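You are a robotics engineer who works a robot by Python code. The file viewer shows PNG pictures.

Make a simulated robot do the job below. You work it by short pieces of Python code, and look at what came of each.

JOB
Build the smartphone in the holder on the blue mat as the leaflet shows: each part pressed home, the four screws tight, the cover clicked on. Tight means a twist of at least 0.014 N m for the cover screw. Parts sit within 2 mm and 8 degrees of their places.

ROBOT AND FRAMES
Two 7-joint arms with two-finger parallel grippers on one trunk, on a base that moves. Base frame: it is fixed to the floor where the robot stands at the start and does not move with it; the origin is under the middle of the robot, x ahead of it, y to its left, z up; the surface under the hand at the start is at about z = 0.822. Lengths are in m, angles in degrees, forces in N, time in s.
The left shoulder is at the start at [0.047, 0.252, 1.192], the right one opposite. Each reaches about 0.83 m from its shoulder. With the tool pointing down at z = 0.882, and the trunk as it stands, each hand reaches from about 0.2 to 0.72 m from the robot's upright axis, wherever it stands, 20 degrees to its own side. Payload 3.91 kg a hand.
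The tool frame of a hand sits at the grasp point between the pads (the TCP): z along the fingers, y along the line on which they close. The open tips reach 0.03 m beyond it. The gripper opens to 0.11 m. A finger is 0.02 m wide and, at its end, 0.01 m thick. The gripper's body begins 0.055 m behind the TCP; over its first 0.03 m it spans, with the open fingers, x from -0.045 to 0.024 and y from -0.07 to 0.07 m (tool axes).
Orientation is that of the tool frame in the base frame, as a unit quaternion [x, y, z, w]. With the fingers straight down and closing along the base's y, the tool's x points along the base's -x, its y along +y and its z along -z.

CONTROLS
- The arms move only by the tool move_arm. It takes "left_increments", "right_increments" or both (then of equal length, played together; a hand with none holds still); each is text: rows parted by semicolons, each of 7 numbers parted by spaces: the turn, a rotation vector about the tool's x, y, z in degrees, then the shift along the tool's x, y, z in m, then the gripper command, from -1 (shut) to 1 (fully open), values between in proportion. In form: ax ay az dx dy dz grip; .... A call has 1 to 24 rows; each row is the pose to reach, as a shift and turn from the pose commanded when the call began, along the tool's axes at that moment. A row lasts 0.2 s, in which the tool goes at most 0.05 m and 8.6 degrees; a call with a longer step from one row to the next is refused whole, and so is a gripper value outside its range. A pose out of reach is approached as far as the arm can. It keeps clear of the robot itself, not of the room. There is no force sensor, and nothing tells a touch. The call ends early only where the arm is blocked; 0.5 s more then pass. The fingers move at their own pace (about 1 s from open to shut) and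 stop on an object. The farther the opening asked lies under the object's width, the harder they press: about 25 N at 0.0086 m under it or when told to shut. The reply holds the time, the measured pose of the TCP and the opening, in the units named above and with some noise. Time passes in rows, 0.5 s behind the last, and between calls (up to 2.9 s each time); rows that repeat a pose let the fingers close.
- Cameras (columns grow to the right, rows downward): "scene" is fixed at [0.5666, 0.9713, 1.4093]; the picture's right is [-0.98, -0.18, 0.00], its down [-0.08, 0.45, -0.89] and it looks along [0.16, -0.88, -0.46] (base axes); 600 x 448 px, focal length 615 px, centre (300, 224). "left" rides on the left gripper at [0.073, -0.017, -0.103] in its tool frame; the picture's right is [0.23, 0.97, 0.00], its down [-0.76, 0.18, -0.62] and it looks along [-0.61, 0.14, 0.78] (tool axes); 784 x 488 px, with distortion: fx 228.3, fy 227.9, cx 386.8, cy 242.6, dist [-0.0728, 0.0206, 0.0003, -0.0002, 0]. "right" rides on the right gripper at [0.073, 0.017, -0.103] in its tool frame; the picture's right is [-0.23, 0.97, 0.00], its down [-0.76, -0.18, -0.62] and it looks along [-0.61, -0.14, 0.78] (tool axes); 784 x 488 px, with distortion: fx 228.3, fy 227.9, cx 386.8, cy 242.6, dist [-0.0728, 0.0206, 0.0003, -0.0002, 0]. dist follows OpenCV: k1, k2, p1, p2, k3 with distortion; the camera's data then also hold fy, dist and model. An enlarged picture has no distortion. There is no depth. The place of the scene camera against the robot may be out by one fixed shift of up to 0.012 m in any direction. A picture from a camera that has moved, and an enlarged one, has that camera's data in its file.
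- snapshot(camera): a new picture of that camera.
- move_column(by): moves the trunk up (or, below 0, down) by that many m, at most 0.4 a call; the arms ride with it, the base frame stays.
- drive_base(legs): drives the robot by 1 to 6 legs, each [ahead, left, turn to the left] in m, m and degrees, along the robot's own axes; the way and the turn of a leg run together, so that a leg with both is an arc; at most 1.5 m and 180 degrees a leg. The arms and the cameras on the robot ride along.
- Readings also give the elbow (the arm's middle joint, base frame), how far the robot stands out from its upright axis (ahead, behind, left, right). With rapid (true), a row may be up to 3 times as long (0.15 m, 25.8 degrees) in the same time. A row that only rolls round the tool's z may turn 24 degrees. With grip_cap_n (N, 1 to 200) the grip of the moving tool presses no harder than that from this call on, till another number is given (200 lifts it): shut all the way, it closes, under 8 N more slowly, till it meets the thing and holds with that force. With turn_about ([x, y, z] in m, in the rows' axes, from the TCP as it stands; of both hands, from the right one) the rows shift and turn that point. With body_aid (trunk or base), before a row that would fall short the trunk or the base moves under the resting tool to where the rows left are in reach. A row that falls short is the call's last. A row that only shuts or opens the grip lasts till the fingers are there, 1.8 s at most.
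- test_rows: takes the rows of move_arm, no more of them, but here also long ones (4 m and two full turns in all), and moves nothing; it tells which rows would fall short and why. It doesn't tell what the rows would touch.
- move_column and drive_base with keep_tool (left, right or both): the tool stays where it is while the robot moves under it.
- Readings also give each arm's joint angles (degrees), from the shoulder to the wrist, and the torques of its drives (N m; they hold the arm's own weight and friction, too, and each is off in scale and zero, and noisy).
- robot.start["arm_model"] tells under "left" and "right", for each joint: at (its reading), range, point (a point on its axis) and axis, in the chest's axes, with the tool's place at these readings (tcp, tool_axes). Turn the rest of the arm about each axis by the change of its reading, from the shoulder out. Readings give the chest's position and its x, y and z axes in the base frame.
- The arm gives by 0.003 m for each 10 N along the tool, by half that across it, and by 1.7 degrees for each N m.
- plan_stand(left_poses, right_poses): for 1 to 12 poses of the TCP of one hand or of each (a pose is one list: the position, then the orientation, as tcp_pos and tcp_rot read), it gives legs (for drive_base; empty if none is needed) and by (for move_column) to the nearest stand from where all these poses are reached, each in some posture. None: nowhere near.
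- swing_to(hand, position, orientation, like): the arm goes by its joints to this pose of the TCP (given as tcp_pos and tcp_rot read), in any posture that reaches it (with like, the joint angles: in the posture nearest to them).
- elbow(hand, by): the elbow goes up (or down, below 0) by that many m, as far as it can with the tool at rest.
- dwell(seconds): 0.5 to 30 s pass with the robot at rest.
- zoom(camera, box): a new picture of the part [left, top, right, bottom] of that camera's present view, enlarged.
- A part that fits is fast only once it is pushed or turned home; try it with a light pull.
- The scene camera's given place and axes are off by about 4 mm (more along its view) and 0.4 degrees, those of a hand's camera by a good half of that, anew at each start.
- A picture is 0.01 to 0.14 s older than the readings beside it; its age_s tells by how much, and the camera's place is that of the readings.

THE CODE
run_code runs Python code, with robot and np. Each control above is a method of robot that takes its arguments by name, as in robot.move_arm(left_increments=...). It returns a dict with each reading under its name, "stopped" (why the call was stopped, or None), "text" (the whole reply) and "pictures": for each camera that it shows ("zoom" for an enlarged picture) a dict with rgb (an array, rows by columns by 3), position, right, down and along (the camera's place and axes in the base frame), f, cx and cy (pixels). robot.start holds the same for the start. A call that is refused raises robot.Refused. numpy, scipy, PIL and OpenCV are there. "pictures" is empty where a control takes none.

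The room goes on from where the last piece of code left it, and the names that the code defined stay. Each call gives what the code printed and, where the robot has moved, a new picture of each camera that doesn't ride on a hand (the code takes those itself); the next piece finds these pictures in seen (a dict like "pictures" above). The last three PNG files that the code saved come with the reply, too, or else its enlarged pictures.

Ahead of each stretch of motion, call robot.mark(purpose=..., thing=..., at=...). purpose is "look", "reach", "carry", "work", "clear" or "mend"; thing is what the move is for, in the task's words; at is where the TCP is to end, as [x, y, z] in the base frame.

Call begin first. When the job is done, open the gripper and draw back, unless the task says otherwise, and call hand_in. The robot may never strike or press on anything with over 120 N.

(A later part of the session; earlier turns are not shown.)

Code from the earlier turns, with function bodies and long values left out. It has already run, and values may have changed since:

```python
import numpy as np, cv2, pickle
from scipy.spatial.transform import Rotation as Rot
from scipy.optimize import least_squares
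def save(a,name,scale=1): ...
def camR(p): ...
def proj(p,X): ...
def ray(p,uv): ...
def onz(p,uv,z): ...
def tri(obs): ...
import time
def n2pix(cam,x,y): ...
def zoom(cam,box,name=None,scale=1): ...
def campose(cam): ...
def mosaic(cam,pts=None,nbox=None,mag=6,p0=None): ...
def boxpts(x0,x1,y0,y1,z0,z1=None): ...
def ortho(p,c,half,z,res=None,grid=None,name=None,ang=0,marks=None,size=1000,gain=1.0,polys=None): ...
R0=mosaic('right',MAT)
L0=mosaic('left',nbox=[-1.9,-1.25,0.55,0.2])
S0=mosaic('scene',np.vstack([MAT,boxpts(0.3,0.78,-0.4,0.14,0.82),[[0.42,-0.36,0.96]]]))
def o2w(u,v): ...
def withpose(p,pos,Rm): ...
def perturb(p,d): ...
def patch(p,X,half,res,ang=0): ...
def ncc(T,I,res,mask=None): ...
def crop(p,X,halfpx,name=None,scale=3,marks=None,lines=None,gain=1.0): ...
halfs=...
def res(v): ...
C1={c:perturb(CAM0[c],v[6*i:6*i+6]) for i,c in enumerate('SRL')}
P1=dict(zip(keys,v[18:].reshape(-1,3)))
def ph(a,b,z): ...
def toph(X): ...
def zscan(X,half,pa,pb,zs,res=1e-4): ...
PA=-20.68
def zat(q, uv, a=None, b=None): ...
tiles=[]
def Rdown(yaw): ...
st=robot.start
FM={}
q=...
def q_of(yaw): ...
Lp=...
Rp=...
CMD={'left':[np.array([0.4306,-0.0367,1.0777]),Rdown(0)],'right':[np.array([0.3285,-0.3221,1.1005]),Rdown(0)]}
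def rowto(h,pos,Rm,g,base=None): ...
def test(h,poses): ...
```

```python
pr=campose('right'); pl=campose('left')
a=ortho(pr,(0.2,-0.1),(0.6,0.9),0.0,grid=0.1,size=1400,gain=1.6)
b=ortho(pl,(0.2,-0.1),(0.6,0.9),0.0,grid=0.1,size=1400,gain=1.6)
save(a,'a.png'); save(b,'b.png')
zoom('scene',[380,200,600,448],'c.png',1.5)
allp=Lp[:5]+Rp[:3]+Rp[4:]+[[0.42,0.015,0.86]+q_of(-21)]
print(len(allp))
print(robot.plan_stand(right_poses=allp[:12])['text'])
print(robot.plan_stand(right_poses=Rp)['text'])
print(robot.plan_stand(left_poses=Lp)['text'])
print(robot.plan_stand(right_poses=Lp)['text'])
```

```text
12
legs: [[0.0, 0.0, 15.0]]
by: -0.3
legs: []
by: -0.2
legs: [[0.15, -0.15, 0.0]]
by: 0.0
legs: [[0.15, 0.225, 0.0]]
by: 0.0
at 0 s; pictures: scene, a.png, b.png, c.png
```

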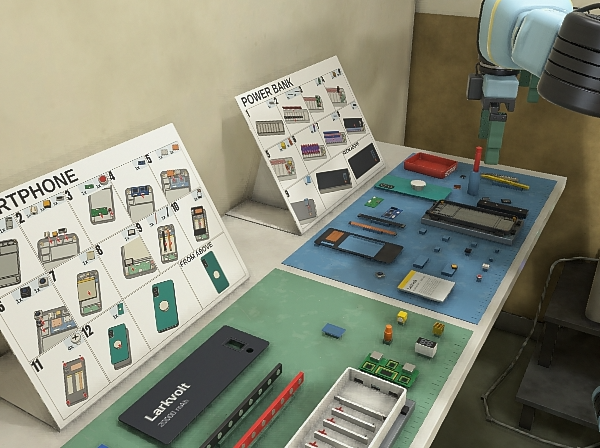

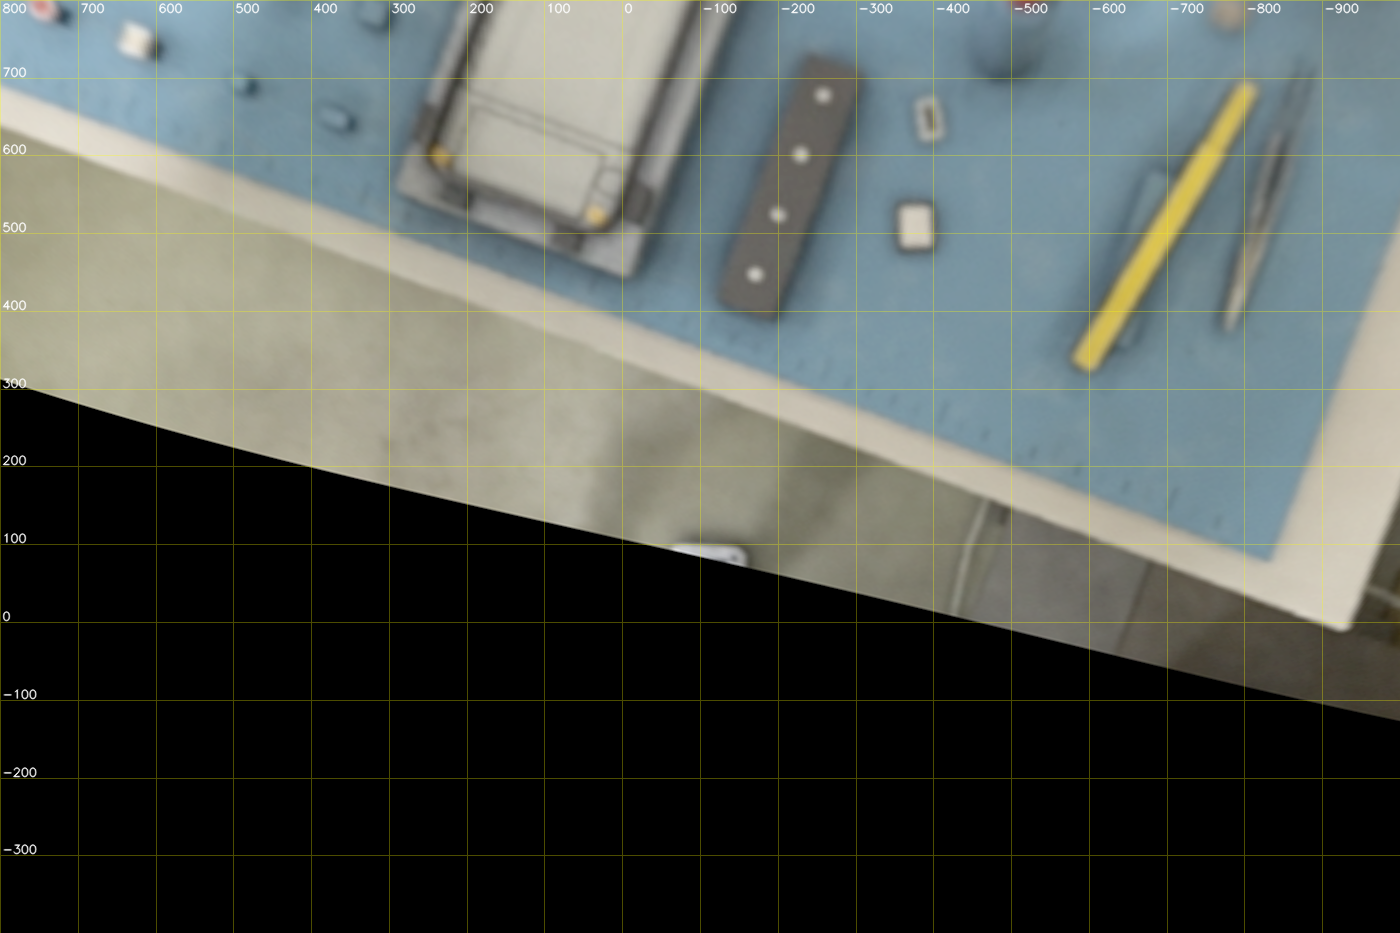

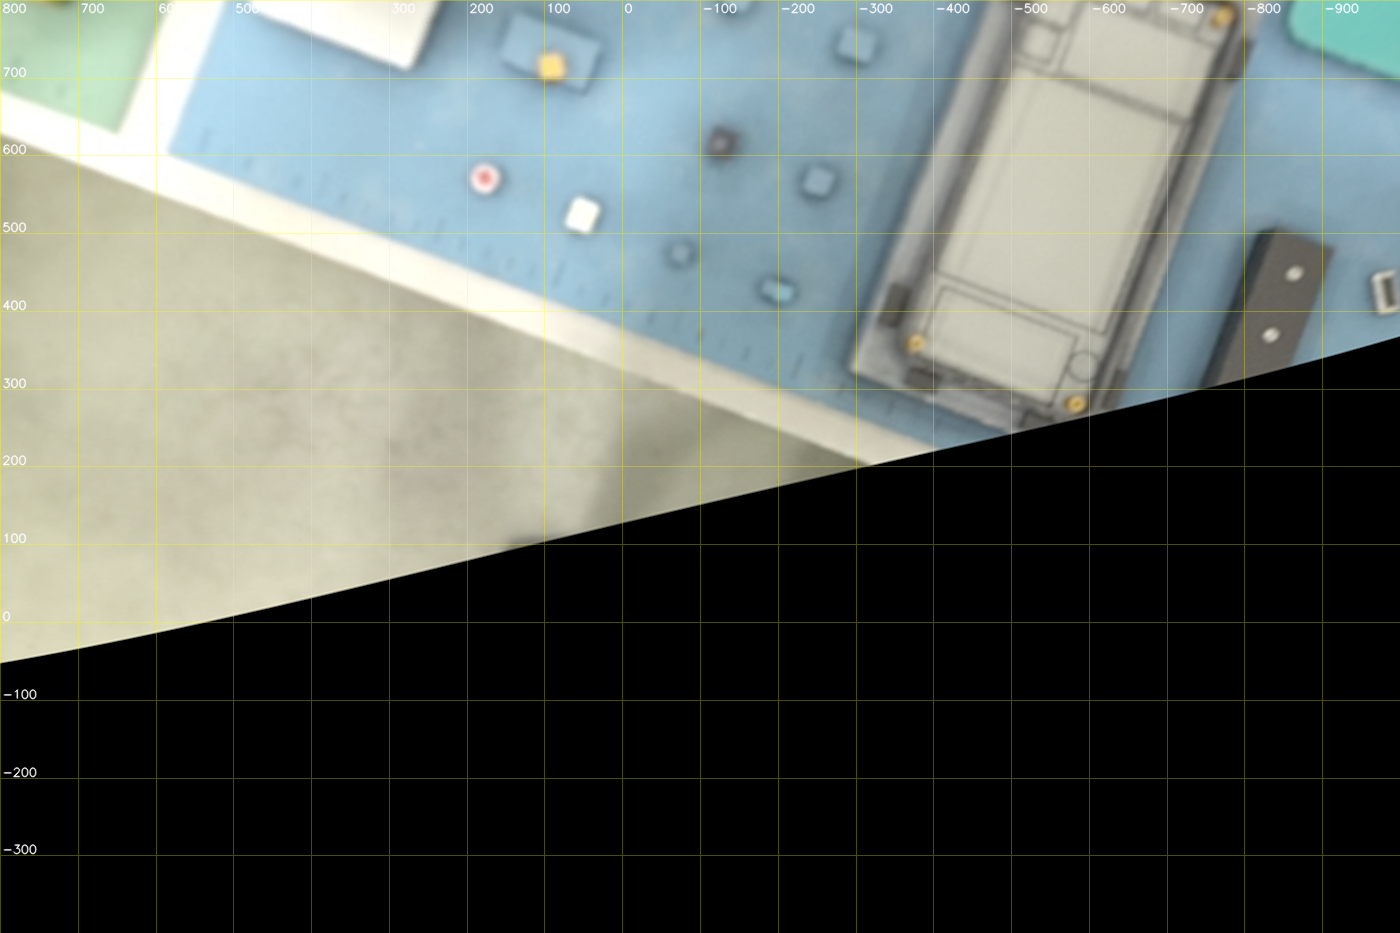

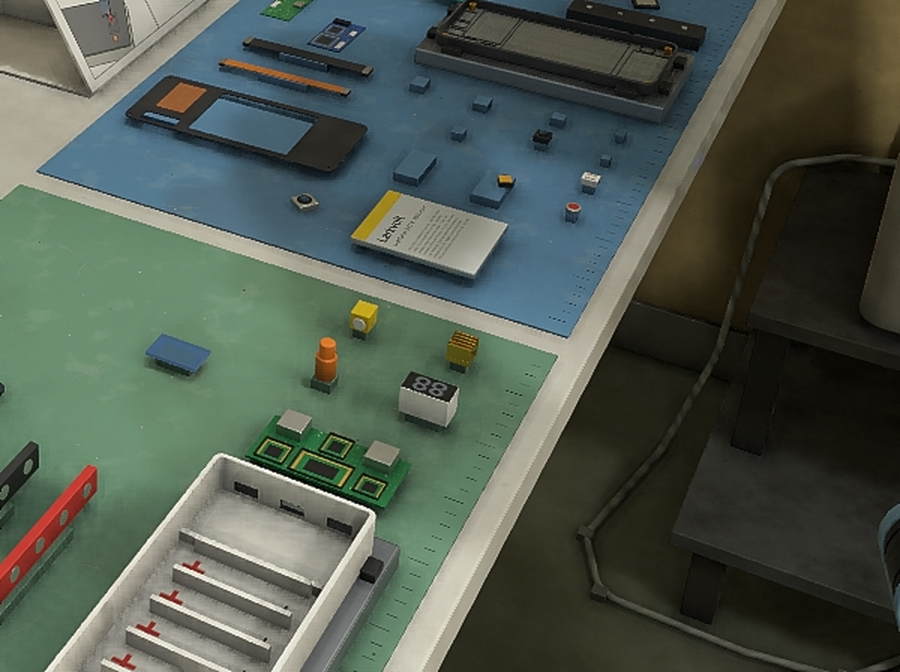

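```python
lib4=r'''
AM=robot.start['arm_model']
def fk(h,q,full=False):
    m=AM[h]; Rm=np.eye(3); t=np.zeros(3); pts=[]
    for i in range(7):
        ax=np.array(m['axis'][i]); ax=ax/np.linalg.norm(ax); p=np.array(m['point'][i])
        pts.append(Rm@p+t)
        Ri=Rot.from_rotvec(ax*np.radians(q[i]-m['at'][i])).as_matrix()
        t=Rm@(p-Ri@p)+t; Rm=Rm@Ri
    P=Rm@np.array(m['tcp'])+t; A=Rm@np.array(m['tool_axes']).T
    return (P,A,pts) if full else (P,A)
def ik(h,P,A,q0,qn=None,w=2e-5):
    lo,hi=np.array(AM[h]['range']).T
    if qn is None: qn=q0
    def r(q):
        p,a=fk(h,q); return np.r_[p-P,0.2*Rot.from_matrix(a@A.T).as_rotvec(),w*(q-qn)*np.array([1,1,1,.2,.5,.5,.3])]
    s=least_squares(r,np.clip(q0,lo+3,hi-3),bounds=(lo+2,hi-2)); return s.x,np.linalg.norm(s.fun[:6])
def Rdown(yaw): return Rot.from_euler('z',yaw,degrees=True).as_matrix()@np.diag([-1.,1,-1])
'''
open('lib4.py','w').write(lib4); exec(lib4)
CH=np.array(st['chest axes']).T; CP=np.array(st['chest position'])
def tochest(P,A,base):
    Rb=Rot.from_euler('z',base[2],degrees=True).as_matrix()
    return CH.T@(Rb.T@(np.array(P)-[base[0],base[1],0])-CP), CH.T@Rb.T@A
T={'sensor':([.463,-.01,.861],5),'motor':([.42,.015,.86],-21),'camS':([.593,.028,.853],32),'bat':([.51,.055,.86],-21),'mid':([.645,-.065,.86],-21),'green':([.625,-.28,.852],-21),
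 'ag':([.422,-.455,.853],-22),'cu':([.439,-.39,.853],-3),'ear':([.378,-.333,.853],-81),'spk':([.335,-.328,.853],-88),'top':([.485,-.228,.872],-21),'bot':([.35,-.18,.872],-21),'drv':([.405,-.362,1.0],-21),'s4':([.315,-.265,.95],-21),'bBL':([.358,-.146,.95],-21)}
for base in [(0.08,0.15,0),(0.12,0.12,-10),(0.12,0.08,-20)]:
    print(base,'edge dist',0.338-(base[0]*.935-base[1]*.3535))
    for k,(P,y) in T.items():
        q,e=ik('right',*tochest(P,Rdown(y),base),np.array([40,55,-10,90,-60,70,-130.]))
        el=fk('right',q,True)[2][3]
        print('  %-7s'%k,np.round(q),round(e*1000,1),np.round(CH@el+CP,2))
```

```text
(0.08, 0.15, 0) edge dist 0.31622500000000003
  sensor  [  52.   31.  -47.  119. -133.  113. -125.] 0.0 [ 0.22 -0.4   0.95]
  motor   [  52.   31.  -54.  126. -132.  113.  -89.] 0.0 [ 0.22 -0.4   0.95]
  camS    [  64.   15.  -45.   87. -139.  108. -167.] 0.0 [ 0.29 -0.32  0.97]
  bat     [  59.   18.  -50.  105. -137.  113. -100.] 0.0 [ 0.26 -0.33  0.95]
  mid     [  67.   20.  -38.   77. -139.  105. -129.] 0.0 [ 0.29 -0.35  0.99]
  green   [  62.   40.  -28.   73. -131.   99. -150.] 0.0 [ 0.24 -0.46  1.01]
  ag      [  23.   92.  -31.   93.  -89.   61. -156.] 0.0 [ 0.07 -0.58  1.19]
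  cu      [  21.   85.  -23.  102.  -99.   69. -163.] 0.0 [ 0.07 -0.58  1.16]
  ear     [  24.   98.  -39.  120. -102.   55.  -69.] 0.0 [ 0.07 -0.58  1.22]
  spk     [  25.  105.  -48.  126. -105.   46.  -57.] 0.0 [ 0.06 -0.58  1.26]
  top     [  39.   56.  -23.  113. -120.  101. -126.] 0.0 [ 0.14 -0.52  1.02]
  bot     [  18.   72.  -21.  141. -120.   90. -105.] 0.0 [ 0.07 -0.56  1.08]
  drv     [  44.  108.  -36.  118.  -81.   72. -141.] 0.0 [ 0.04 -0.57  1.28]
  s4      [  41.  114.  -47.  142.  -94.   58. -120.] 8.2 [ 0.03 -0.57  1.31]
  bBL     [  38.   60.  -21.  142. -106.  113.  -99.] 18.1 [ 0.13 -0.53  1.03]
(0.12, 0.12, -10) edge dist 0.26822
  sensor  [  59.   20.  -60.  116. -133.  113. -121.] 0.0 [ 0.26 -0.34  0.95]
  motor   [  59.   20.  -67.  122. -133.  113.  -86.] 0.0 [ 0.26 -0.34  0.95]
  camS    [  65.    2.  -52.   83. -143.  108. -167.] 0.0 [ 0.29 -0.24  0.97]
  bat     [  61.    6.  -60.  101. -139.  113.  -99.] 0.0 [ 0.28 -0.26  0.95]
  mid     [  69.    8.  -44.   74. -142.  106. -128.] 0.0 [ 0.31 -0.28  0.99]
  green   [  65.   29.  -34.   75. -136.  102. -148.] 0.0 [ 0.28 -0.4   1.  ]
  ag      [  29.   69.  -16.   99. -111.   86. -154.] 0.0 [ 0.09 -0.56  1.07]
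  cu      [  33.   63.  -20.  106. -117.   92. -164.] 0.0 [ 0.11 -0.54  1.04]
  ear     [  20.   72.  -17.  124. -115.   86.  -72.] 0.0 [ 0.07 -0.56  1.08]
  spk     [  19.   88.  -29.  130. -113.   68.  -57.] 0.0 [ 0.07 -0.58  1.17]
  top     [  48.   42.  -33.  115. -127.  110. -126.] 0.0 [ 0.19 -0.46  0.98]
  bot     [  31.   52.  -33.  142. -128.  109. -109.] 0.0 [ 0.11 -0.5   0.98]
  drv     [  38.   74.   -8.  122.  -99.  106. -134.] 0.0 [ 0.1  -0.57  1.11]
  s4      [  15.   61.    5.  142. -105.  113. -122.] 20.6 [ 0.06 -0.54  1.03]
  bBL     [  61.   50.  -49.  142. -106.  113.  -91.] 17.9 [ 0.21 -0.49  1.03]
(0.12, 0.08, -20) edge dist 0.25408000000000003
  sensor  [  62.    4.  -66.  104. -137.  113. -126.] 0.0 [ 0.28 -0.25  0.95]
  motor   [  62.    4.  -73.  110. -135.  113.  -91.] 0.0 [ 0.28 -0.25  0.95]
  camS    [  71.  -13.  -60.   65. -142.  102. -170.] 0.0 [ 0.3  -0.15  1.  ]
  bat     [  60.  -11.  -61.   86. -148.  113. -108.] 0.0 [ 0.26 -0.16  0.96]
  mid     [  74.  -11.  -48.   55. -148.  101. -133.] 0.0 [ 0.32 -0.17  1.02]
  green   [  73.   11.  -40.   63. -142.  101. -150.] 0.0 [ 0.32 -0.3   1.01]
  ag      [  48.   49.  -26.   97. -125.  101. -155.] 0.0 [ 0.18 -0.49  1.  ]
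  cu      [  50.   44.  -31.  103. -128.  104. -165.] 0.0 [ 0.19 -0.47  0.99]
  ear     [  39.   48.  -29.  120. -127.  105.  -76.] 0.0 [ 0.15 -0.49  0.98]
  spk     [  32.   54.  -27.  128. -126.  102.  -66.] 0.0 [ 0.11 -0.51  1.  ]
  top     [  58.   26.  -44.  107. -133.  113. -127.] 0.0 [ 0.25 -0.38  0.96]
  bot     [  50.   38.  -53.  135. -129.  113. -106.] 0.0 [ 0.2  -0.44  0.96]
  drv     [  69.   56.  -38.  119. -103.  113. -129.] 0.0 [ 0.21 -0.52  1.08]
  s4      [  52.   55.  -37.  142. -108.  113. -111.] 4.5 [ 0.17 -0.51  1.03]
  bBL     [  73.   35.  -65.  138. -110.  113.  -87.] 0.0 [ 0.29 -0.42  1.03]
at 0 s; pictures: none, as the robot has not moved
```

```python
lib5=r'''
GRIP={'left':1.0,'right':1.0}
LOG=[]
def gw(w): return float(np.clip(2*w/0.11-1,-1,1))
def rowto(h,pos,Rm,g,base=None):
    p0,R0_=base or CMD[h]
    rv=Rot.from_matrix(R0_.T@Rm).as_rotvec(degrees=True); d=R0_.T@(np.asarray(pos)-p0)
    return '%.4f %.4f %.4f %.6f %.6f %.6f %.4f'%(*rv,*d,g)
def path(h,wps,Rend=None,v=0.2,acc=0.35,rad=0.03,wmax=7.5,rspan=(0,1),vend=None):
    """rounded path through wps, eased in and out; gives poses every 0.2 s"""
    p0,R0_=CMD[h]; P=[np.array(p0)]+[np.array(w,float) for w in wps]
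    pts=[P[0]]
    for i in range(1,len(P)-1):
        a,b=P[i-1]-P[i],P[i+1]-P[i]; la,lb=np.linalg.norm(a),np.linalg.norm(b)
        if la<1e-6 or lb<1e-6: continue
        A=P[i]+a/la*min(rad,la*0.5); B=P[i]+b/lb*min(rad,lb*0.5)
        pts+=[(1-t)**2*A+2*t*(1-t)*P[i]+t*t*B for t in np.linspace(0,1,12)]
    pts.append(P[-1]); pts=np.array(pts)
    s=np.r_[0,np.cumsum(np.linalg.norm(np.diff(pts,axis=0),axis=1))]; L=s[-1]
    if Rend is None: Rend=R0_
    rv=Rot.from_matrix(R0_.T@Rend).as_rotvec(); ang=np.degrees(np.linalg.norm(rv))
    n=1
    while True:
        t=np.arange(1,n+1)/n; T=n*0.2
        ta=min(0.5,(v/acc)/T) if T>0 else .5
        vm=1/(1-ta)
        u=np.where(t<ta,0.5*vm*t*t/ta,np.where(t>1-ta,1-0.5*vm*(1-t)**2/ta,vm*(t-ta/2)))
        ur=np.clip((u-rspan[0])/(rspan[1]-rspan[0]),0,1)
        if (np.diff(np.r_[0,u]).max()*L<=min(v*0.2,0.049) and L*vm/(ta*T*T)<=acc*1.05 and np.diff(np.r_[0,ur]).max()*ang<=wmax) or n>200: break
        n+=1
    return [(np.array([np.interp(x*L,s,pts[:,k]) for k in range(3)]) if L>1e-9 else P[-1],R0_@Rot.from_rotvec(rv*y).as_matrix()) for x,y in zip(u,ur)]
def play(h,poses,g=None,gs=None,show=True,**kw):
    global last
    if gs is None: gs=[GRIP[h] if g is None else g]*len(poses)
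    i=0
    while i<len(poses):
        ch=poses[i:i+24]
        r=robot.move_arm(**{h+'_increments':'; '.join(rowto(h,p,Rm,x) for (p,Rm),x in zip(ch,gs[i:i+24]))},**kw)
        CMD[h]=[np.array(ch[-1][0]),ch[-1][1]]; GRIP[h]=gs[i:i+24][-1]; last=r
        LOG.append(dict(h=h,cmd=(CMD[h][0].copy(),CMD[h][1].copy()),r={k:v for k,v in r.items() if k!='pictures'}))
        if r['stopped'] or 'short' in r['text']:
            print('!!!',r['stopped'],r['text']); raise RuntimeError('move stopped')
        i+=24
    if show: report(h,r)
    return r
def report(h,r):
    p=np.array(r[h+'_tcp_pos']); Rm=Rot.from_quat(r[h+'_tcp_rot']).as_matrix()
    print('t',r['clock'],'tcp',p,'-cmd mm',np.round((p-CMD[h][0])*1000,1),'rot err',np.round(Rot.from_matrix(Rm@CMD[h][1].T).as_rotvec(degrees=True),2),'w',r[h+'_width'],'q',r[h+'_joint angles'],'elb',r[h+'_elbow'],'chest',r.get('chest position'))
def testp(h,poses):
    k=max(1,int(np.ceil(len(poses)/24))); ps=poses[::-1][::k][::-1]
    return robot.test_rows(**{h+'_increments':'; '.join(rowto(h,p,Rm,GRIP[h]) for p,Rm in ps)})['text']
'''
open('lib5.py','w').write(lib5); exec(lib5)
ps=path('left',[[0.37,0.18,1.08],[0.27,0.33,1.08]],Rdown(15),rad=0.1)
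print(len(ps),testp('left',ps))
base=(0.04,0.12,0)
for q0 in ([90,40,-60,110,-90,90,-130.],[80,50,-40,110,-90,90,-130.]):
  for k in ('sensor','top','green','ag','bBL'):
    P,y=T[k]; q,e=ik('right',*tochest(np.array(P)+[0,0,.04],Rdown(y),base),np.array(q0))
    print('  %-7s'%k,np.round(q),round(e*1000,1),np.round(CH@fk('right',q,True)[2][3]+CP,2))
```

```text
13 left hand would fall short: row 12, 13 (row 12: joint 4 at its end (1 is at the shoulder); short by 0.016 m and 1.0 degrees; the last pose is in reach with the trunk moved by -0.05 m; with body_aid the robot looks for a place from which the rows are in reach)
  sensor  [  81.   34.  -73.  112. -113.   99. -112.] 0.0 [ 0.31 -0.41  1.06]
  top     [  79.   63.  -66.  109. -105.   90. -116.] 0.0 [ 0.2  -0.54  1.11]
  green   [  85.   45.  -65.   66. -109.   89. -141.] 0.0 [ 0.28 -0.47  1.1 ]
  ag      [  76.   87.  -73.   95.  -93.   73. -151.] 0.0 [ 0.09 -0.58  1.18]
  bBL     [ 83.  66. -62. 141. -95. 100. -87.] 0.0 [ 0.19 -0.54  1.13]
  sensor  [  72.   31.  -61.  112. -119.  107. -117.] 0.0 [ 0.29 -0.4   1.02]
  top     [  66.   60.  -49.  109. -110.   97. -118.] 0.0 [ 0.19 -0.53  1.08]
  green   [  78.   41.  -49.   66. -119.   95. -144.] 0.0 [ 0.28 -0.45  1.07]
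  ag      [  61.   87.  -57.   95.  -94.   74. -151.] 0.0 [ 0.09 -0.58  1.17]
  bBL     [ 69.  62. -47. 141. -98. 107. -88.] 0.0 [ 0.19 -0.53  1.09]
at 0 s; pictures: scene
```

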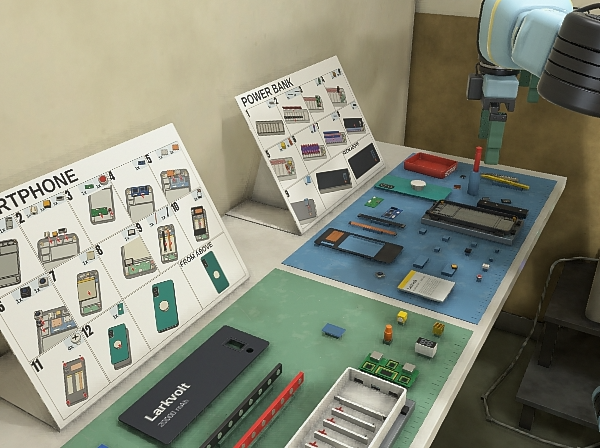

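```python
ps=path('left',[[0.39,0.18,1.07],[0.29,0.39,1.06]],Rdown(15),rad=0.1)
t_=testp('left',ps); print(t_)
if 'every row' in t_:
    robot.mark(purpose='clear',thing='left hand, out of the way of the blue mat',at=[0.29,0.39,1.06])
    play('left',ps)
    robot.mark(purpose='reach',thing='parts on the blue mat',at=[0.368,-0.2,1.1])
    r=robot.drive_base(legs=[[0.04,0.12,0]]); print(r['text'])
    for c in('left','right'):
        p=campose(c); print({k:v for k,v in p.items() if k in('position','right','down','along')}); save(p,c+'.png')
```

```text
every row is in reach
t 3.5 tcp [0.2898 0.3889 1.0586] -cmd mm [-0.2 -1.1 -1.4] rot err [-0.04  0.34 -0.18] w 0.11 q [123.9, 93.1, -89.9, 138.2, -80.4, 99.5, -119.4] elb [0.0596, 0.587, 1.1933] chest [0.0296, 0.0006, 1.1986]
clock: 5.4
left_tcp_pos: [0.3297, 0.5095, 1.0589]
left_tcp_rot: [-0.13, 0.992, 0.0, -0.002]
left_width: 0.11
left_joint angles: [123.9, 93.1, -89.9, 138.3, -80.4, 99.5, -119.3]
left_joint torques: [5.33, -3.27, 7.63, -0.4, -0.18, 0.17, -0.01]
left_elbow: [0.0979, 0.706, 1.1929]
right_tcp_pos: [0.37, -0.2017, 1.0987]
right_tcp_rot: [0.0, 1.0, 0.0, 0.001]
right_width: 0.1097
right_joint angles: [4.1, 116.6, 27.3, 134.0, -65.6, 78.5, -128.3]
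right_joint torques: [8.13, 9.29, 6.47, -3.83, 0.07, -0.04, 0.0]
right_elbow: [0.1594, -0.4221, 1.3383]
trunk travel left (down, up): [-0.449, 0.065]
robot x, y, heading: [0.0388, 0.1197, 0.1]
stands out: [0.381, 0.28, 0.653, 0.623]
chest position: [0.0674, 0.1196, 1.1988]
chest axes: [[0.9354, 0.0019, -0.3537], [-0.0017, 1.0, 0.0007], [0.3537, -0.0001, 0.9354]]
{'position': array([0.2643, 0.4744, 1.162 ]), 'right': array([-0.4697,  0.8829,  0.0025]), 'down': array([0.6921, 0.3664, 0.6219]), 'along': array([ 0.5482,  0.2939, -0.783 ])}
{'position': array([ 0.2974, -0.1863,  1.2024]), 'right': array([ 0.2264,  0.9741, -0.0001]), 'down': array([ 0.7615, -0.1769,  0.6235]), 'along': array([ 0.6074, -0.1413, -0.7818])}
at 5 s; pictures: scene, left.png, right.png
```

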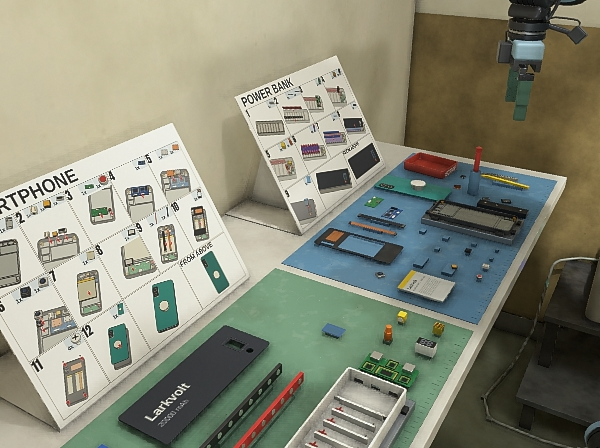

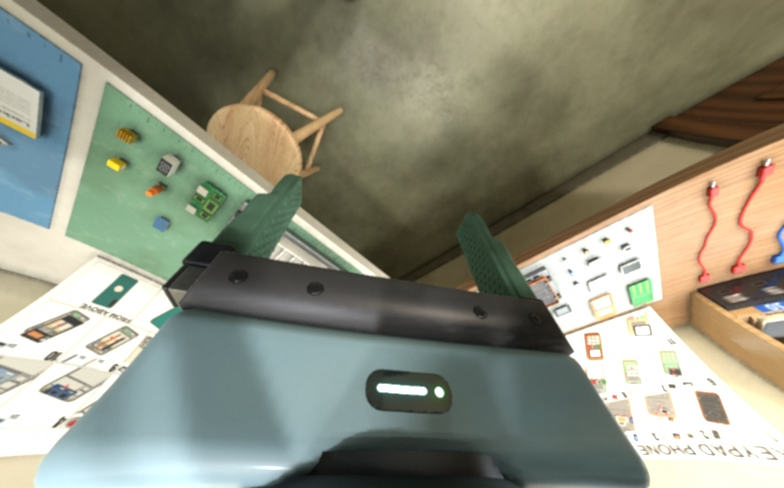

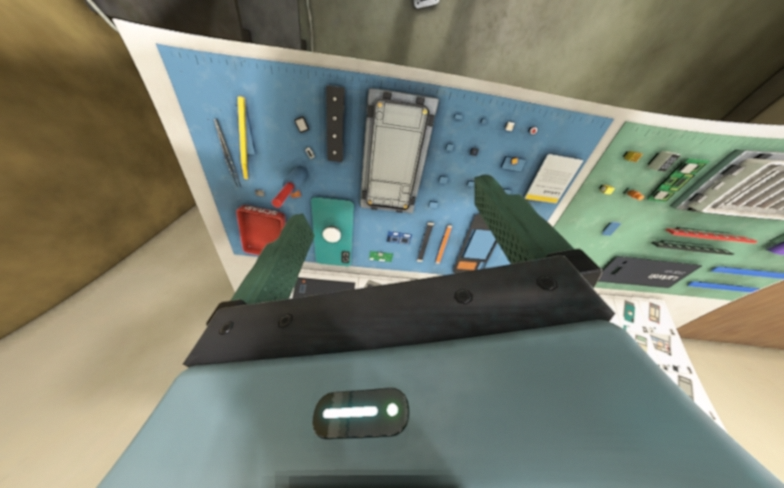

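```python
t=time.time()
R1=mosaic('right',np.array([[0.43,0.12,.822],[0.22,-0.46,.822],[0.56,-0.56,.822],[0.73,-0.05,.822],[0.66,-0.3,.822]])); print(time.time()-t,R1['rgb'].shape)
# carry the start correction over, in the camera's own frame
def mountfix(p_nom,p_true):
    Rn,Rt=camR(p_nom),camR(p_true); return np.r_[Rn.T@(p_true['position']-p_nom['position']),Rot.from_matrix(Rn.T@Rt).as_rotvec()]
def applyfix(p,m):
    Rn=camR(p); return withpose(p,p['position']+Rn@m[:3],Rn@Rot.from_rotvec(m[3:]).as_matrix())
MF=mountfix(R0,C1['R'])
R1c=applyfix(R1,MF)
im=ortho(R1c,ph(70,0,0),(0.19,0.34),0.822,size=1700,ang=PA)
ortho(R1c,ph(70,0,0),(0.19,0.34),0.822,size=1700,ang=PA,grid=0.02,name='a.png')
for k in ('bTL','bTR','bBL','bBR','s1','s4','speck1','speck2','conn'):
    T_,_=patch(C1['R'],P1[k],halfs[k],1e-4); I,_=patch(R1c,P1[k],halfs[k]+.003,1e-4); d,s=ncc(T_,I,1e-4); print(k,d*1000,round(s,2))
```

```text
28.854309558868408 (1347, 2691, 3)
bTL [-0.1234 -0.3514  0.    ] 0.95
bTR [ 0.1373 -0.2083  0.    ] 0.93
bBL [ 0.2778 -0.5269  0.    ] 0.93
bBR [ 0.4103 -0.5346  0.    ] 0.91
s1 [ 0.2574 -0.2603  0.    ] 0.99
s4 [ 0.4282 -0.4736  0.    ] 0.99
speck1 [-0.1873 -1.4682  0.    ] 0.98
speck2 [-2.4786  1.8538  0.    ] 0.45
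conn [-0.2296 -0.3548  0.    ] 0.99
at 5 s; pictures: a.png
```

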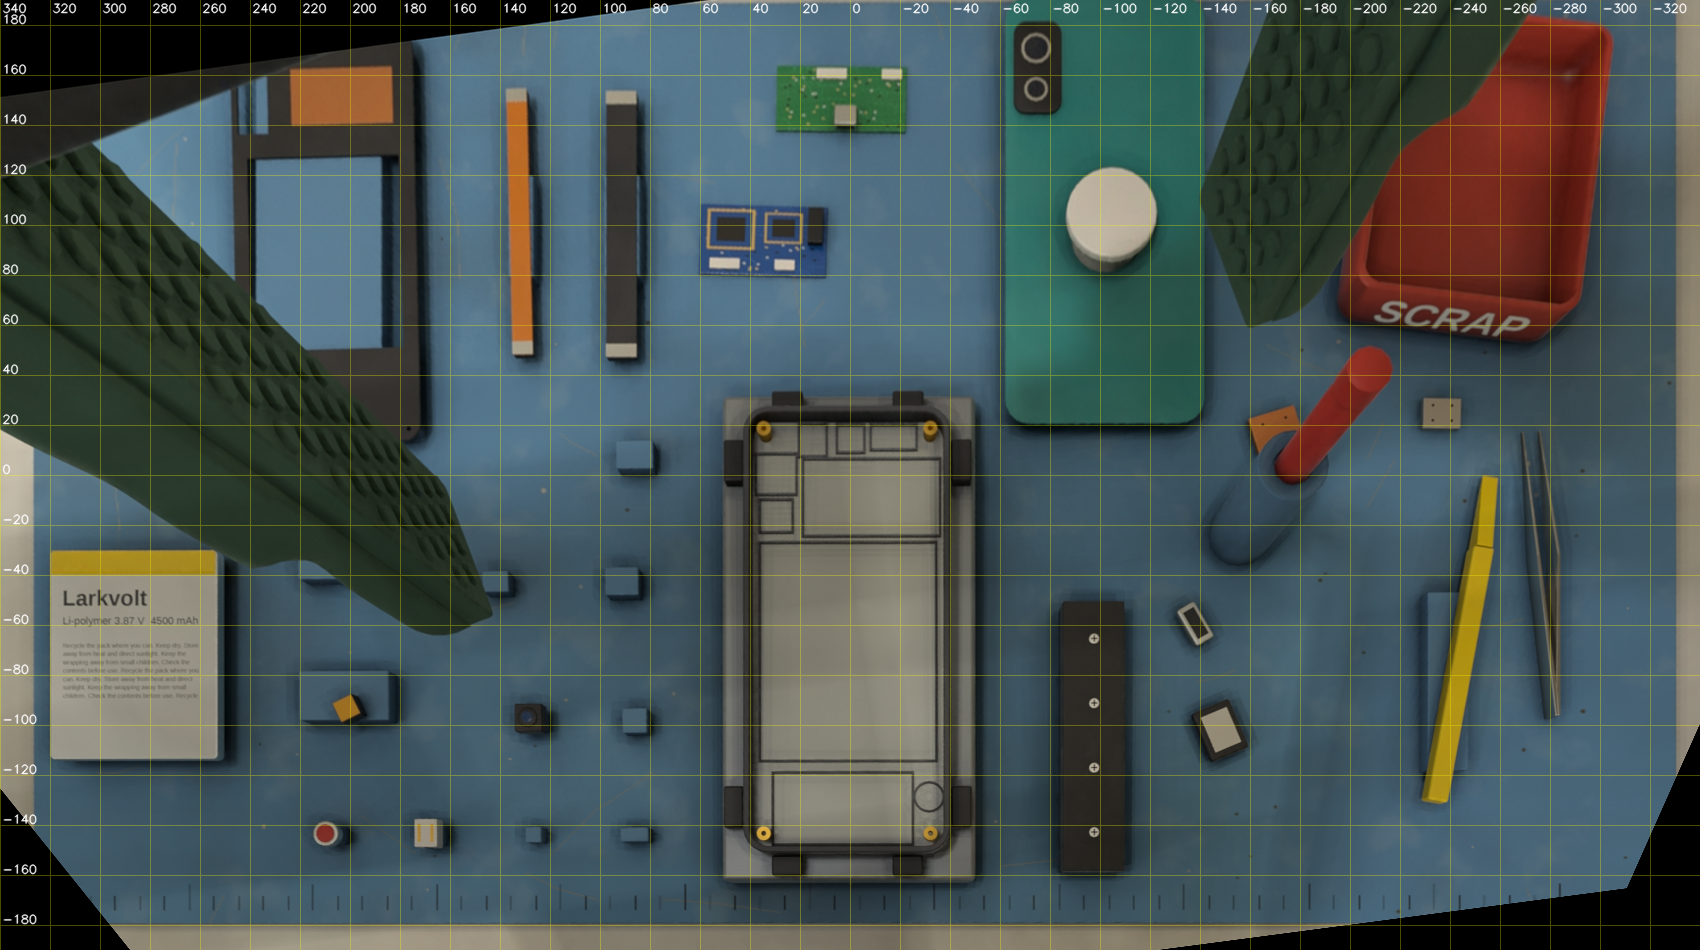

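```python
lib6=r'''
LM={}   # name -> dict(X, half, src (shot name), uv, grp)
SHOT={} # name -> dict(p (picture with best pose), nom, obs)
def addshot(name,nom,best):
    SHOT[name]=dict(nom={k:v for k,v in nom.items() if k!='rgb'},p=best,obs={})
def addlm(name,X,half,src,grp=None):
    LM[name]=dict(X=np.array(X,float),half=half,src=src,grp=grp,on=True); SHOT[src]['obs'][name]=proj(SHOT[src]['p'],X)
def templ(k,res=1e-4):
    l=LM[k]; s=SHOT[l['src']]; X=onz(s['p'],s['obs'][k],l['X'][2]); return patch(s['p'],X,l['half'],res)[0]
def matchlm(p,search=0.0025,smin=0.8,names=None):
    obs={}
    for k in (names or LM):
        l=LM[k]
        if not l['on']: continue
        c=(l['X']-p['position'])@camR(p)
        if c[2]<0.03: continue
        I,ok=patch(p,l['X'],l['half']+search,1e-4)
        if not ok or (I.max(2)==0).mean()>0.02: continue
        d,s=ncc(templ(k),I,1e-4)
        if s>smin: obs[k]=(proj(p,l['X']+d),s,d)
    return obs
def locate(p,search=0.0025,smin=0.8,sp=0.0006,sr=0.12,verbose=True,names=None):
    """p: picture with the mount correction applied; gives it with the pose refined on the landmarks"""
    p0=p
    for it in range(2):
        obs=matchlm(p,search if it==0 else 0.0008,smin,names)
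        if not obs:
            print('no landmarks'); return p,{}
        ks=list(obs); X=np.array([LM[k]['X'] for k in ks]); U=np.array([obs[k][0] for k in ks])
        dist=np.linalg.norm(X-p['position'],axis=1); sg=np.hypot(0.35,0.00008*p['f']/dist)[:,None]
        f=lambda d: np.r_[((proj(perturb(p0,d),X)-U)/sg).ravel(),d[:3]/sp,d[3:]/np.radians(sr)]
        s=least_squares(f,np.zeros(6),loss='soft_l1',x_scale=1e-3); s=least_squares(f,s.x,loss='cauchy',f_scale=1.5,x_scale=1e-3)
        p=perturb(p0,s.x)
    e=np.linalg.norm(proj(p,X)-U,axis=1)*dist/p['f']*1000
    if verbose: print('located on',int((e<0.4).sum()),'of',len(ks),'median mm %.2f'%np.median(e),'shift',np.round(s.x[:3]*1000,2),'turn',np.round(np.degrees(s.x[3:]),2))
    return p,{k:u for k,u,x in zip(ks,U,e) if x<0.6}
'''
open('lib6.py','w').write(lib6); exec(lib6)
for c,nom in (('S',S0),('R',R0),('L',L0)): addshot(c+'0',nom,C1[c])
for k in ('bTL','bTR','bBL','bBR','s1','s2','s3','s4','speck1','conn','bat','lens','knob'):
    addlm(k,P1[k],halfs[k],'R0',{'b':'boss','s':'screw'}.get(k[0]) if k not in('speck1','bat') else ('mat' if k=='speck1' else None))
R1p,obs=locate(R1c,sp=0.001,sr=0.2); addshot('R1',R1,R1p); SHOT['R1']['obs']=obs
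# specks on the mat
res_=2e-4; cen=ph(70,0,0); im=ortho(R1p,cen,(0.19,0.34),0.822,res=res_,ang=PA)
g=im.astype(np.float32); gg=g[...,0]*0.6+g[...,1]*0.4
dog=(cv2.GaussianBlur(gg,(0,0),2)-cv2.GaussianBlur(gg,(0,0),7))/(cv2.GaussianBlur(gg,(0,0),7)+20)
sm=cv2.GaussianBlur(g,(0,0),2); blue=((sm[...,2]>sm[...,0]*1.25)&(sm[...,2]>70)&(sm[...,1]>sm[...,0]*1.1)).astype(np.float32)
okm=cv2.blur(blue,(41,41))>0.95
ad=np.abs(dog); mx=(ad==cv2.dilate(ad,np.ones((41,41))))&(ad>0.03)&okm
n=0; marks=[]
H_,W_=ad.shape
for v_,u_ in zip(*np.nonzero(mx)):
    w=gg[v_-20:v_+21,u_-20:u_+21]
    if w.shape!=(41,41): continue
    yy,xx=np.mgrid[-20:21,-20:21]; ring=w[(np.hypot(yy,xx)>9)]
    if ring.std()/ (ring.mean()+20)>ad[v_,u_]*0.75: continue
    X=ph(70+(H_/2-v_)*res_*1000,(W_/2-u_)*res_*1000,0); addlm('m%d'%n,X,0.0022,'R1','mat'); n+=1; marks.append(X)
for b in range(-300,300,50):
    X=ph(-98,b+15,0)
    if patch(R1p,X,0.008,1e-4)[0].min(2).min()>0: addlm('r%d'%b,X,0.007,'R1','mat'); marks.append(X)
for i,(a,b) in enumerate([(68.3,7),(69.8,-7.3),(70.6,-26),(68.3,19),(53,20.5),(37.5,19),(-48.5,27),(-49,-22),(-62,-29.5)]):
    addlm('rib%d'%i,ph(a,b,18.0),0.0035 if i<8 else 0.0055,'R1','rib'); marks.append(ph(a,b,0))
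for k in ('bTL','bTR','bBL','bBR','s1','s2','s3','s4'): LM[k]['src']='R1'
print(n,'specks')
ortho(R1p,cen,(0.19,0.34),0.822,size=1700,ang=PA,marks=marks,name='a.png')
for s in ('S0','R0','L0'):
    p,obs=locate(SHOT[s]['p'],smin=0.75); SHOT[s]['obs'].update(obs); print(s,len(obs))
```

```text
located on 13 of 13 median mm 0.07 shift [-0.76 -0.45  0.79] turn [ 0.16 -0.05 -0.02]
105 specks
located on 89 of 93 median mm 0.10 shift [-0.75 -0.85  1.64] turn [ 0.08 -0.09 -0.01]
S0 93
located on 111 of 117 median mm 0.11 shift [ 0.11 -0.29  0.16] turn [0.01 0.02 0.02]
R0 115
located on 75 of 81 median mm 0.12 shift [-0.63 -0.48 -0.08] turn [ 0.07 -0.09  0.02]
L0 80
at 5 s; pictures: a.png
```

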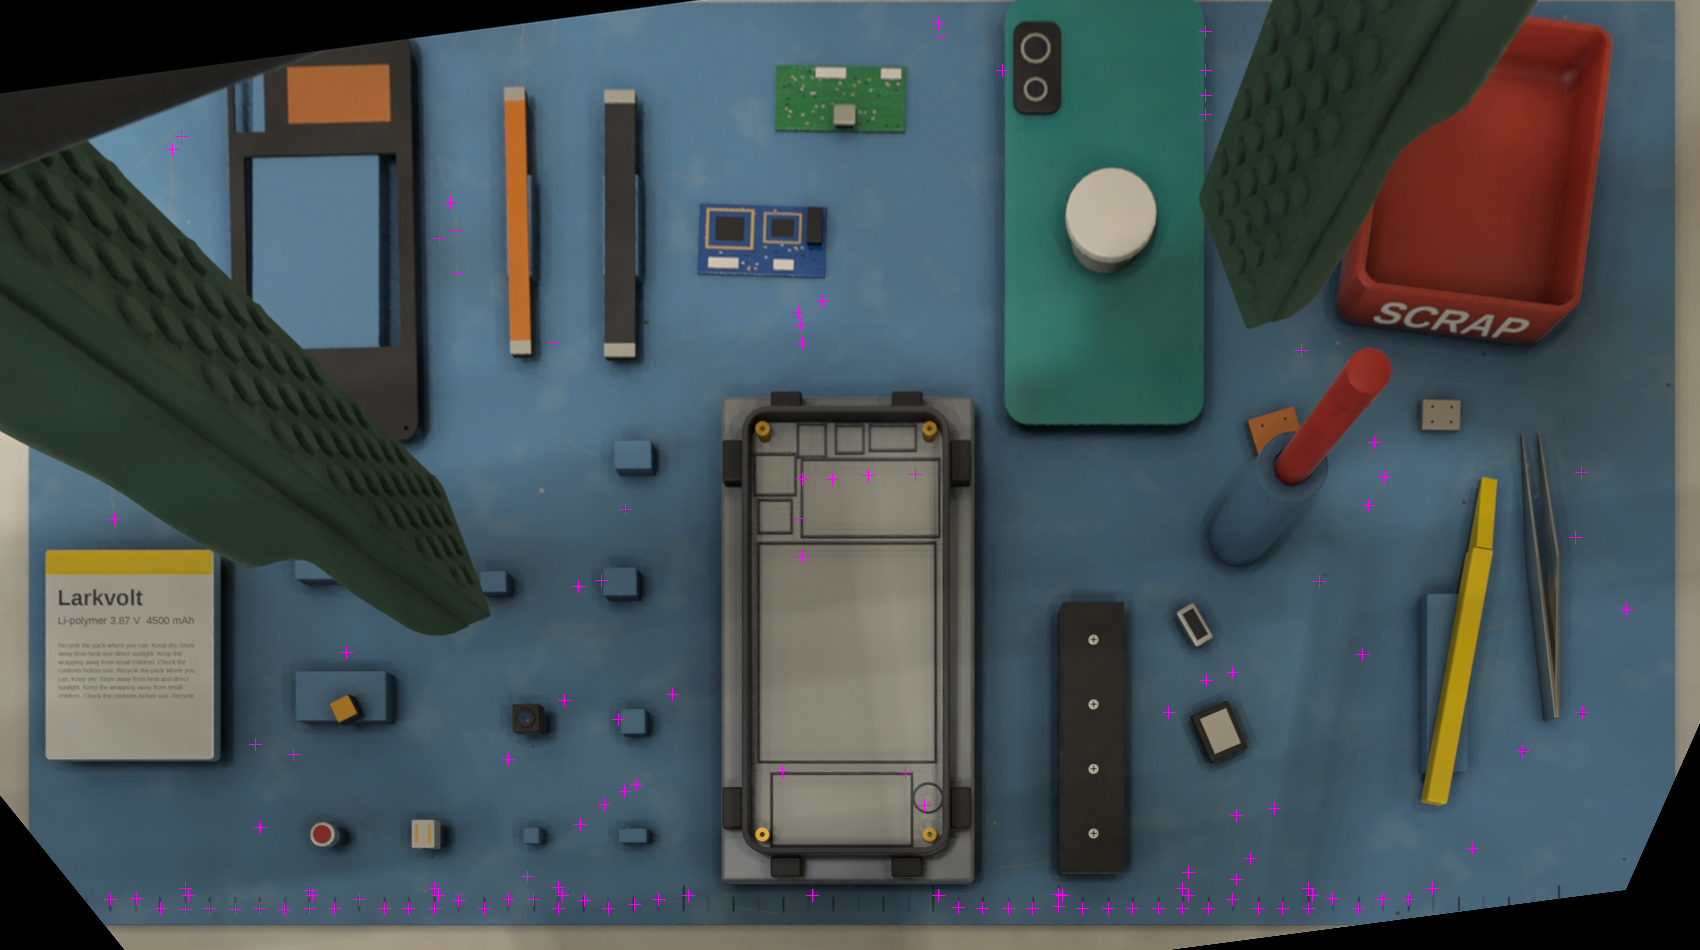

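```python
def px2ph(u,v): return (70+(475-v)*0.4,(850-u)*0.4)
bad=[(1003,70),(1205,31),(1205,70),(1205,95),(1205,114),(601,580),(619,719),(938,23),(450,202),(440,238)]
for k in list(LM):
    if k[0]=='m':
        ab=toph(LM[k]['X'])[:2]
        if any(np.hypot(*(ab-px2ph(*b)))<2 for b in bad):
            del LM[k]
            for s in SHOT.values(): s['obs'].pop(k,None)
for i,uv in enumerate([(541,490),(646,322),(1338,343),(1483,353),(995,822),(188,222),(1668,384),(1397,913),(423,888)]):
    addlm('n%d'%i,ph(*px2ph(*uv),0),0.0022,'R1','mat')
for i,uv in enumerate([(633,456),(620,581),(634,721),(633,835),(533,835)]):
    X=onz(R1p,proj(R1p,ph(*px2ph(*uv),0)),0.829); addlm('ped%d'%i,X,[.0085,.008,.007,.0075,.0055][i],'R1','ped'); LM['ped%d'%i]['on']=False
CMD['right']=[np.array([0.3695,-0.2022,1.0988]),Rdown(0)]
CH=np.array(r['chest axes']).T; CP=np.array(r['chest position'])
def tochest(P,A): return CH.T@(np.array(P)-CP), CH.T@A
for k in ('sensor','camS','mid','green'):
    P,y=T[k]; print(k,testp('right',path('right',[np.array(P)+[0,0,.1],P],Rdown(y))))
hov=np.array([0.458,-0.011,0.96])
q0=np.array(r['right_joint angles'])
for like in ([90,40,-70,110,-100,95,-115.],[70,40,-50,110,-100,95,-115.]):
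    q1,e=ik('right',*tochest(hov,Rdown(5.5)),np.array(like)); print(np.round(q1),e)
    for t_ in np.linspace(0,1,7):
        p,a,pts=fk('right',q0+(q1-q0)*t_,True); print('   ',np.round(CH@p+CP,3),np.round((CH@a)[:,2],2),np.round(CH@pts[3]+CP,2))
```

```text
sensor right hand would fall short: row 10, 11, 12 (row 10: joint 1, 2 at its end (1 is at the shoulder); short by 0.012 m and 0.0 degrees; another posture of the arm reaches the last pose; with body_aid the robot looks for a place from which the rows are in reach)
camS right hand would fall short: row 9, 10, 11, 12, 13, 14, 15 (row 9: joint 1, 2 at its end (1 is at the shoulder); short by 0.009 m and 1.0 degrees; another posture of the arm reaches the last pose; with body_aid the robot looks for a place from which the rows are in reach)
mid right hand would fall short: row 10, 11, 12, 13, 14 (row 10: joint 1, 2 at its end (1 is at the shoulder); short by 0.037 m and 2.0 degrees; another posture of the arm reaches the last pose; with body_aid the robot looks for a place from which the rows are in reach)
green every row is in reach
[  90.   35.  -73.  115. -104.  101. -109.] 7.26309243638348e-07
    [ 0.368 -0.202  1.1  ] [ 0.  0. -1.] [ 0.16 -0.42  1.34]
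    [ 0.374 -0.252  1.076] [ 0.03  0.1  -0.99] [ 0.12 -0.46  1.27]
    [ 0.382 -0.259  1.034] [ 0.03  0.21 -0.98] [ 0.12 -0.47  1.19]
    [ 0.401 -0.224  0.991] [-0.01  0.3  -0.96] [ 0.15 -0.45  1.12]
    [ 0.425 -0.157  0.963] [-0.07  0.3  -0.95] [ 0.22 -0.42  1.08]
    [ 0.445 -0.079  0.955] [-0.09  0.2  -0.98] [ 0.29 -0.36  1.07]
    [ 0.458 -0.011  0.96 ] [-0.  0. -1.] [ 0.36 -0.3   1.1 ]
[  78.   30.  -58.  115. -112.  113. -113.] 2.4963655090153064e-06
    [ 0.368 -0.202  1.1  ] [ 0.  0. -1.] [ 0.16 -0.42  1.34]
    [ 0.373 -0.255  1.076] [ 0.03  0.08 -1.  ] [ 0.12 -0.46  1.27]
    [ 0.38  -0.269  1.031] [ 0.02  0.16 -0.99] [ 0.12 -0.46  1.18]
    [ 0.397 -0.24   0.985] [-0.03  0.23 -0.97] [ 0.15 -0.45  1.1 ]
    [ 0.422 -0.177  0.954] [-0.08  0.24 -0.97] [ 0.21 -0.41  1.05]
    [ 0.445 -0.095  0.947] [-0.09  0.16 -0.98] [ 0.28 -0.35  1.03]
    [ 0.458 -0.011  0.96 ] [ 0.  0. -1.] [ 0.35 -0.28  1.04]
at 5 s; pictures: scene
```

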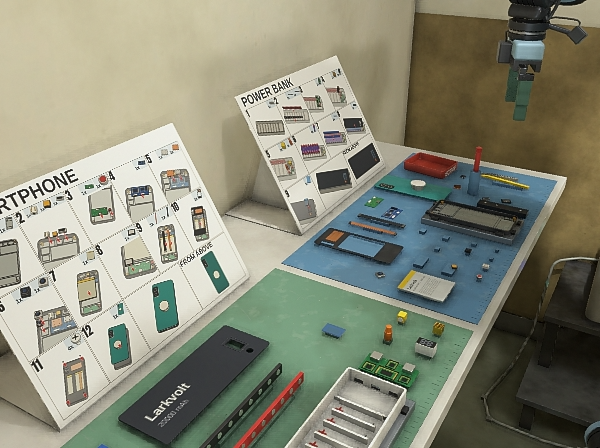

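```python
robot.mark(purpose='reach',thing='orange-topped module (step 2)',at=[0.458,-0.011,0.861])
r=robot.swing_to(hand='right',position=hov.tolist(),orientation=q_of(5.5),like=[93,37,-77,115,-101,98,-108])
CMD['right']=[hov.copy(),Rdown(5.5)]; report('right',r); print(r['stopped'])
LOG.append(dict(h='right',cmd=(hov.copy(),Rdown(5.5)),r={k:v for k,v in r.items() if k!='pictures'}))
t=time.time()
R2=mosaic('right',np.array([[0.44,0.12,.822],[0.30,-0.24,.822],[0.5,-0.27,.83],[0.62,0.05,.822],[0.6,-0.2,.822]]),mag=5); print(time.time()-t,R2['rgb'].shape)
p,obs=locate(applyfix(R2,MF),sp=0.0015,sr=0.2,search=0.003); addshot('R2',R2,p); SHOT['R2']['obs']=obs
ortho(p,ph(20,130,0),(0.13,0.2),0.822,size=1500,ang=PA,marks=[LM[k]['X'] for k in obs],name='a.png');
```

```text
t 9.4 tcp [ 0.4587 -0.011   0.9581] -cmd mm [ 0.7  0.  -1.9] rot err [-0.23 -0.01 -0.11] w 0.1097 q [92.6, 35.6, -76.0, 116.0, -102.0, 99.3, -107.6] elb [0.3634, -0.3013, 1.1056] chest [0.07, 0.1203, 1.1978]
None
29.848121881484985 (1505, 2480, 3)
located on 61 of 67 median mm 0.14 shift [-0.68 -1.75  0.29] turn [ 0.05 -0.08 -0.01]
at 9 s; pictures: scene, a.png
```

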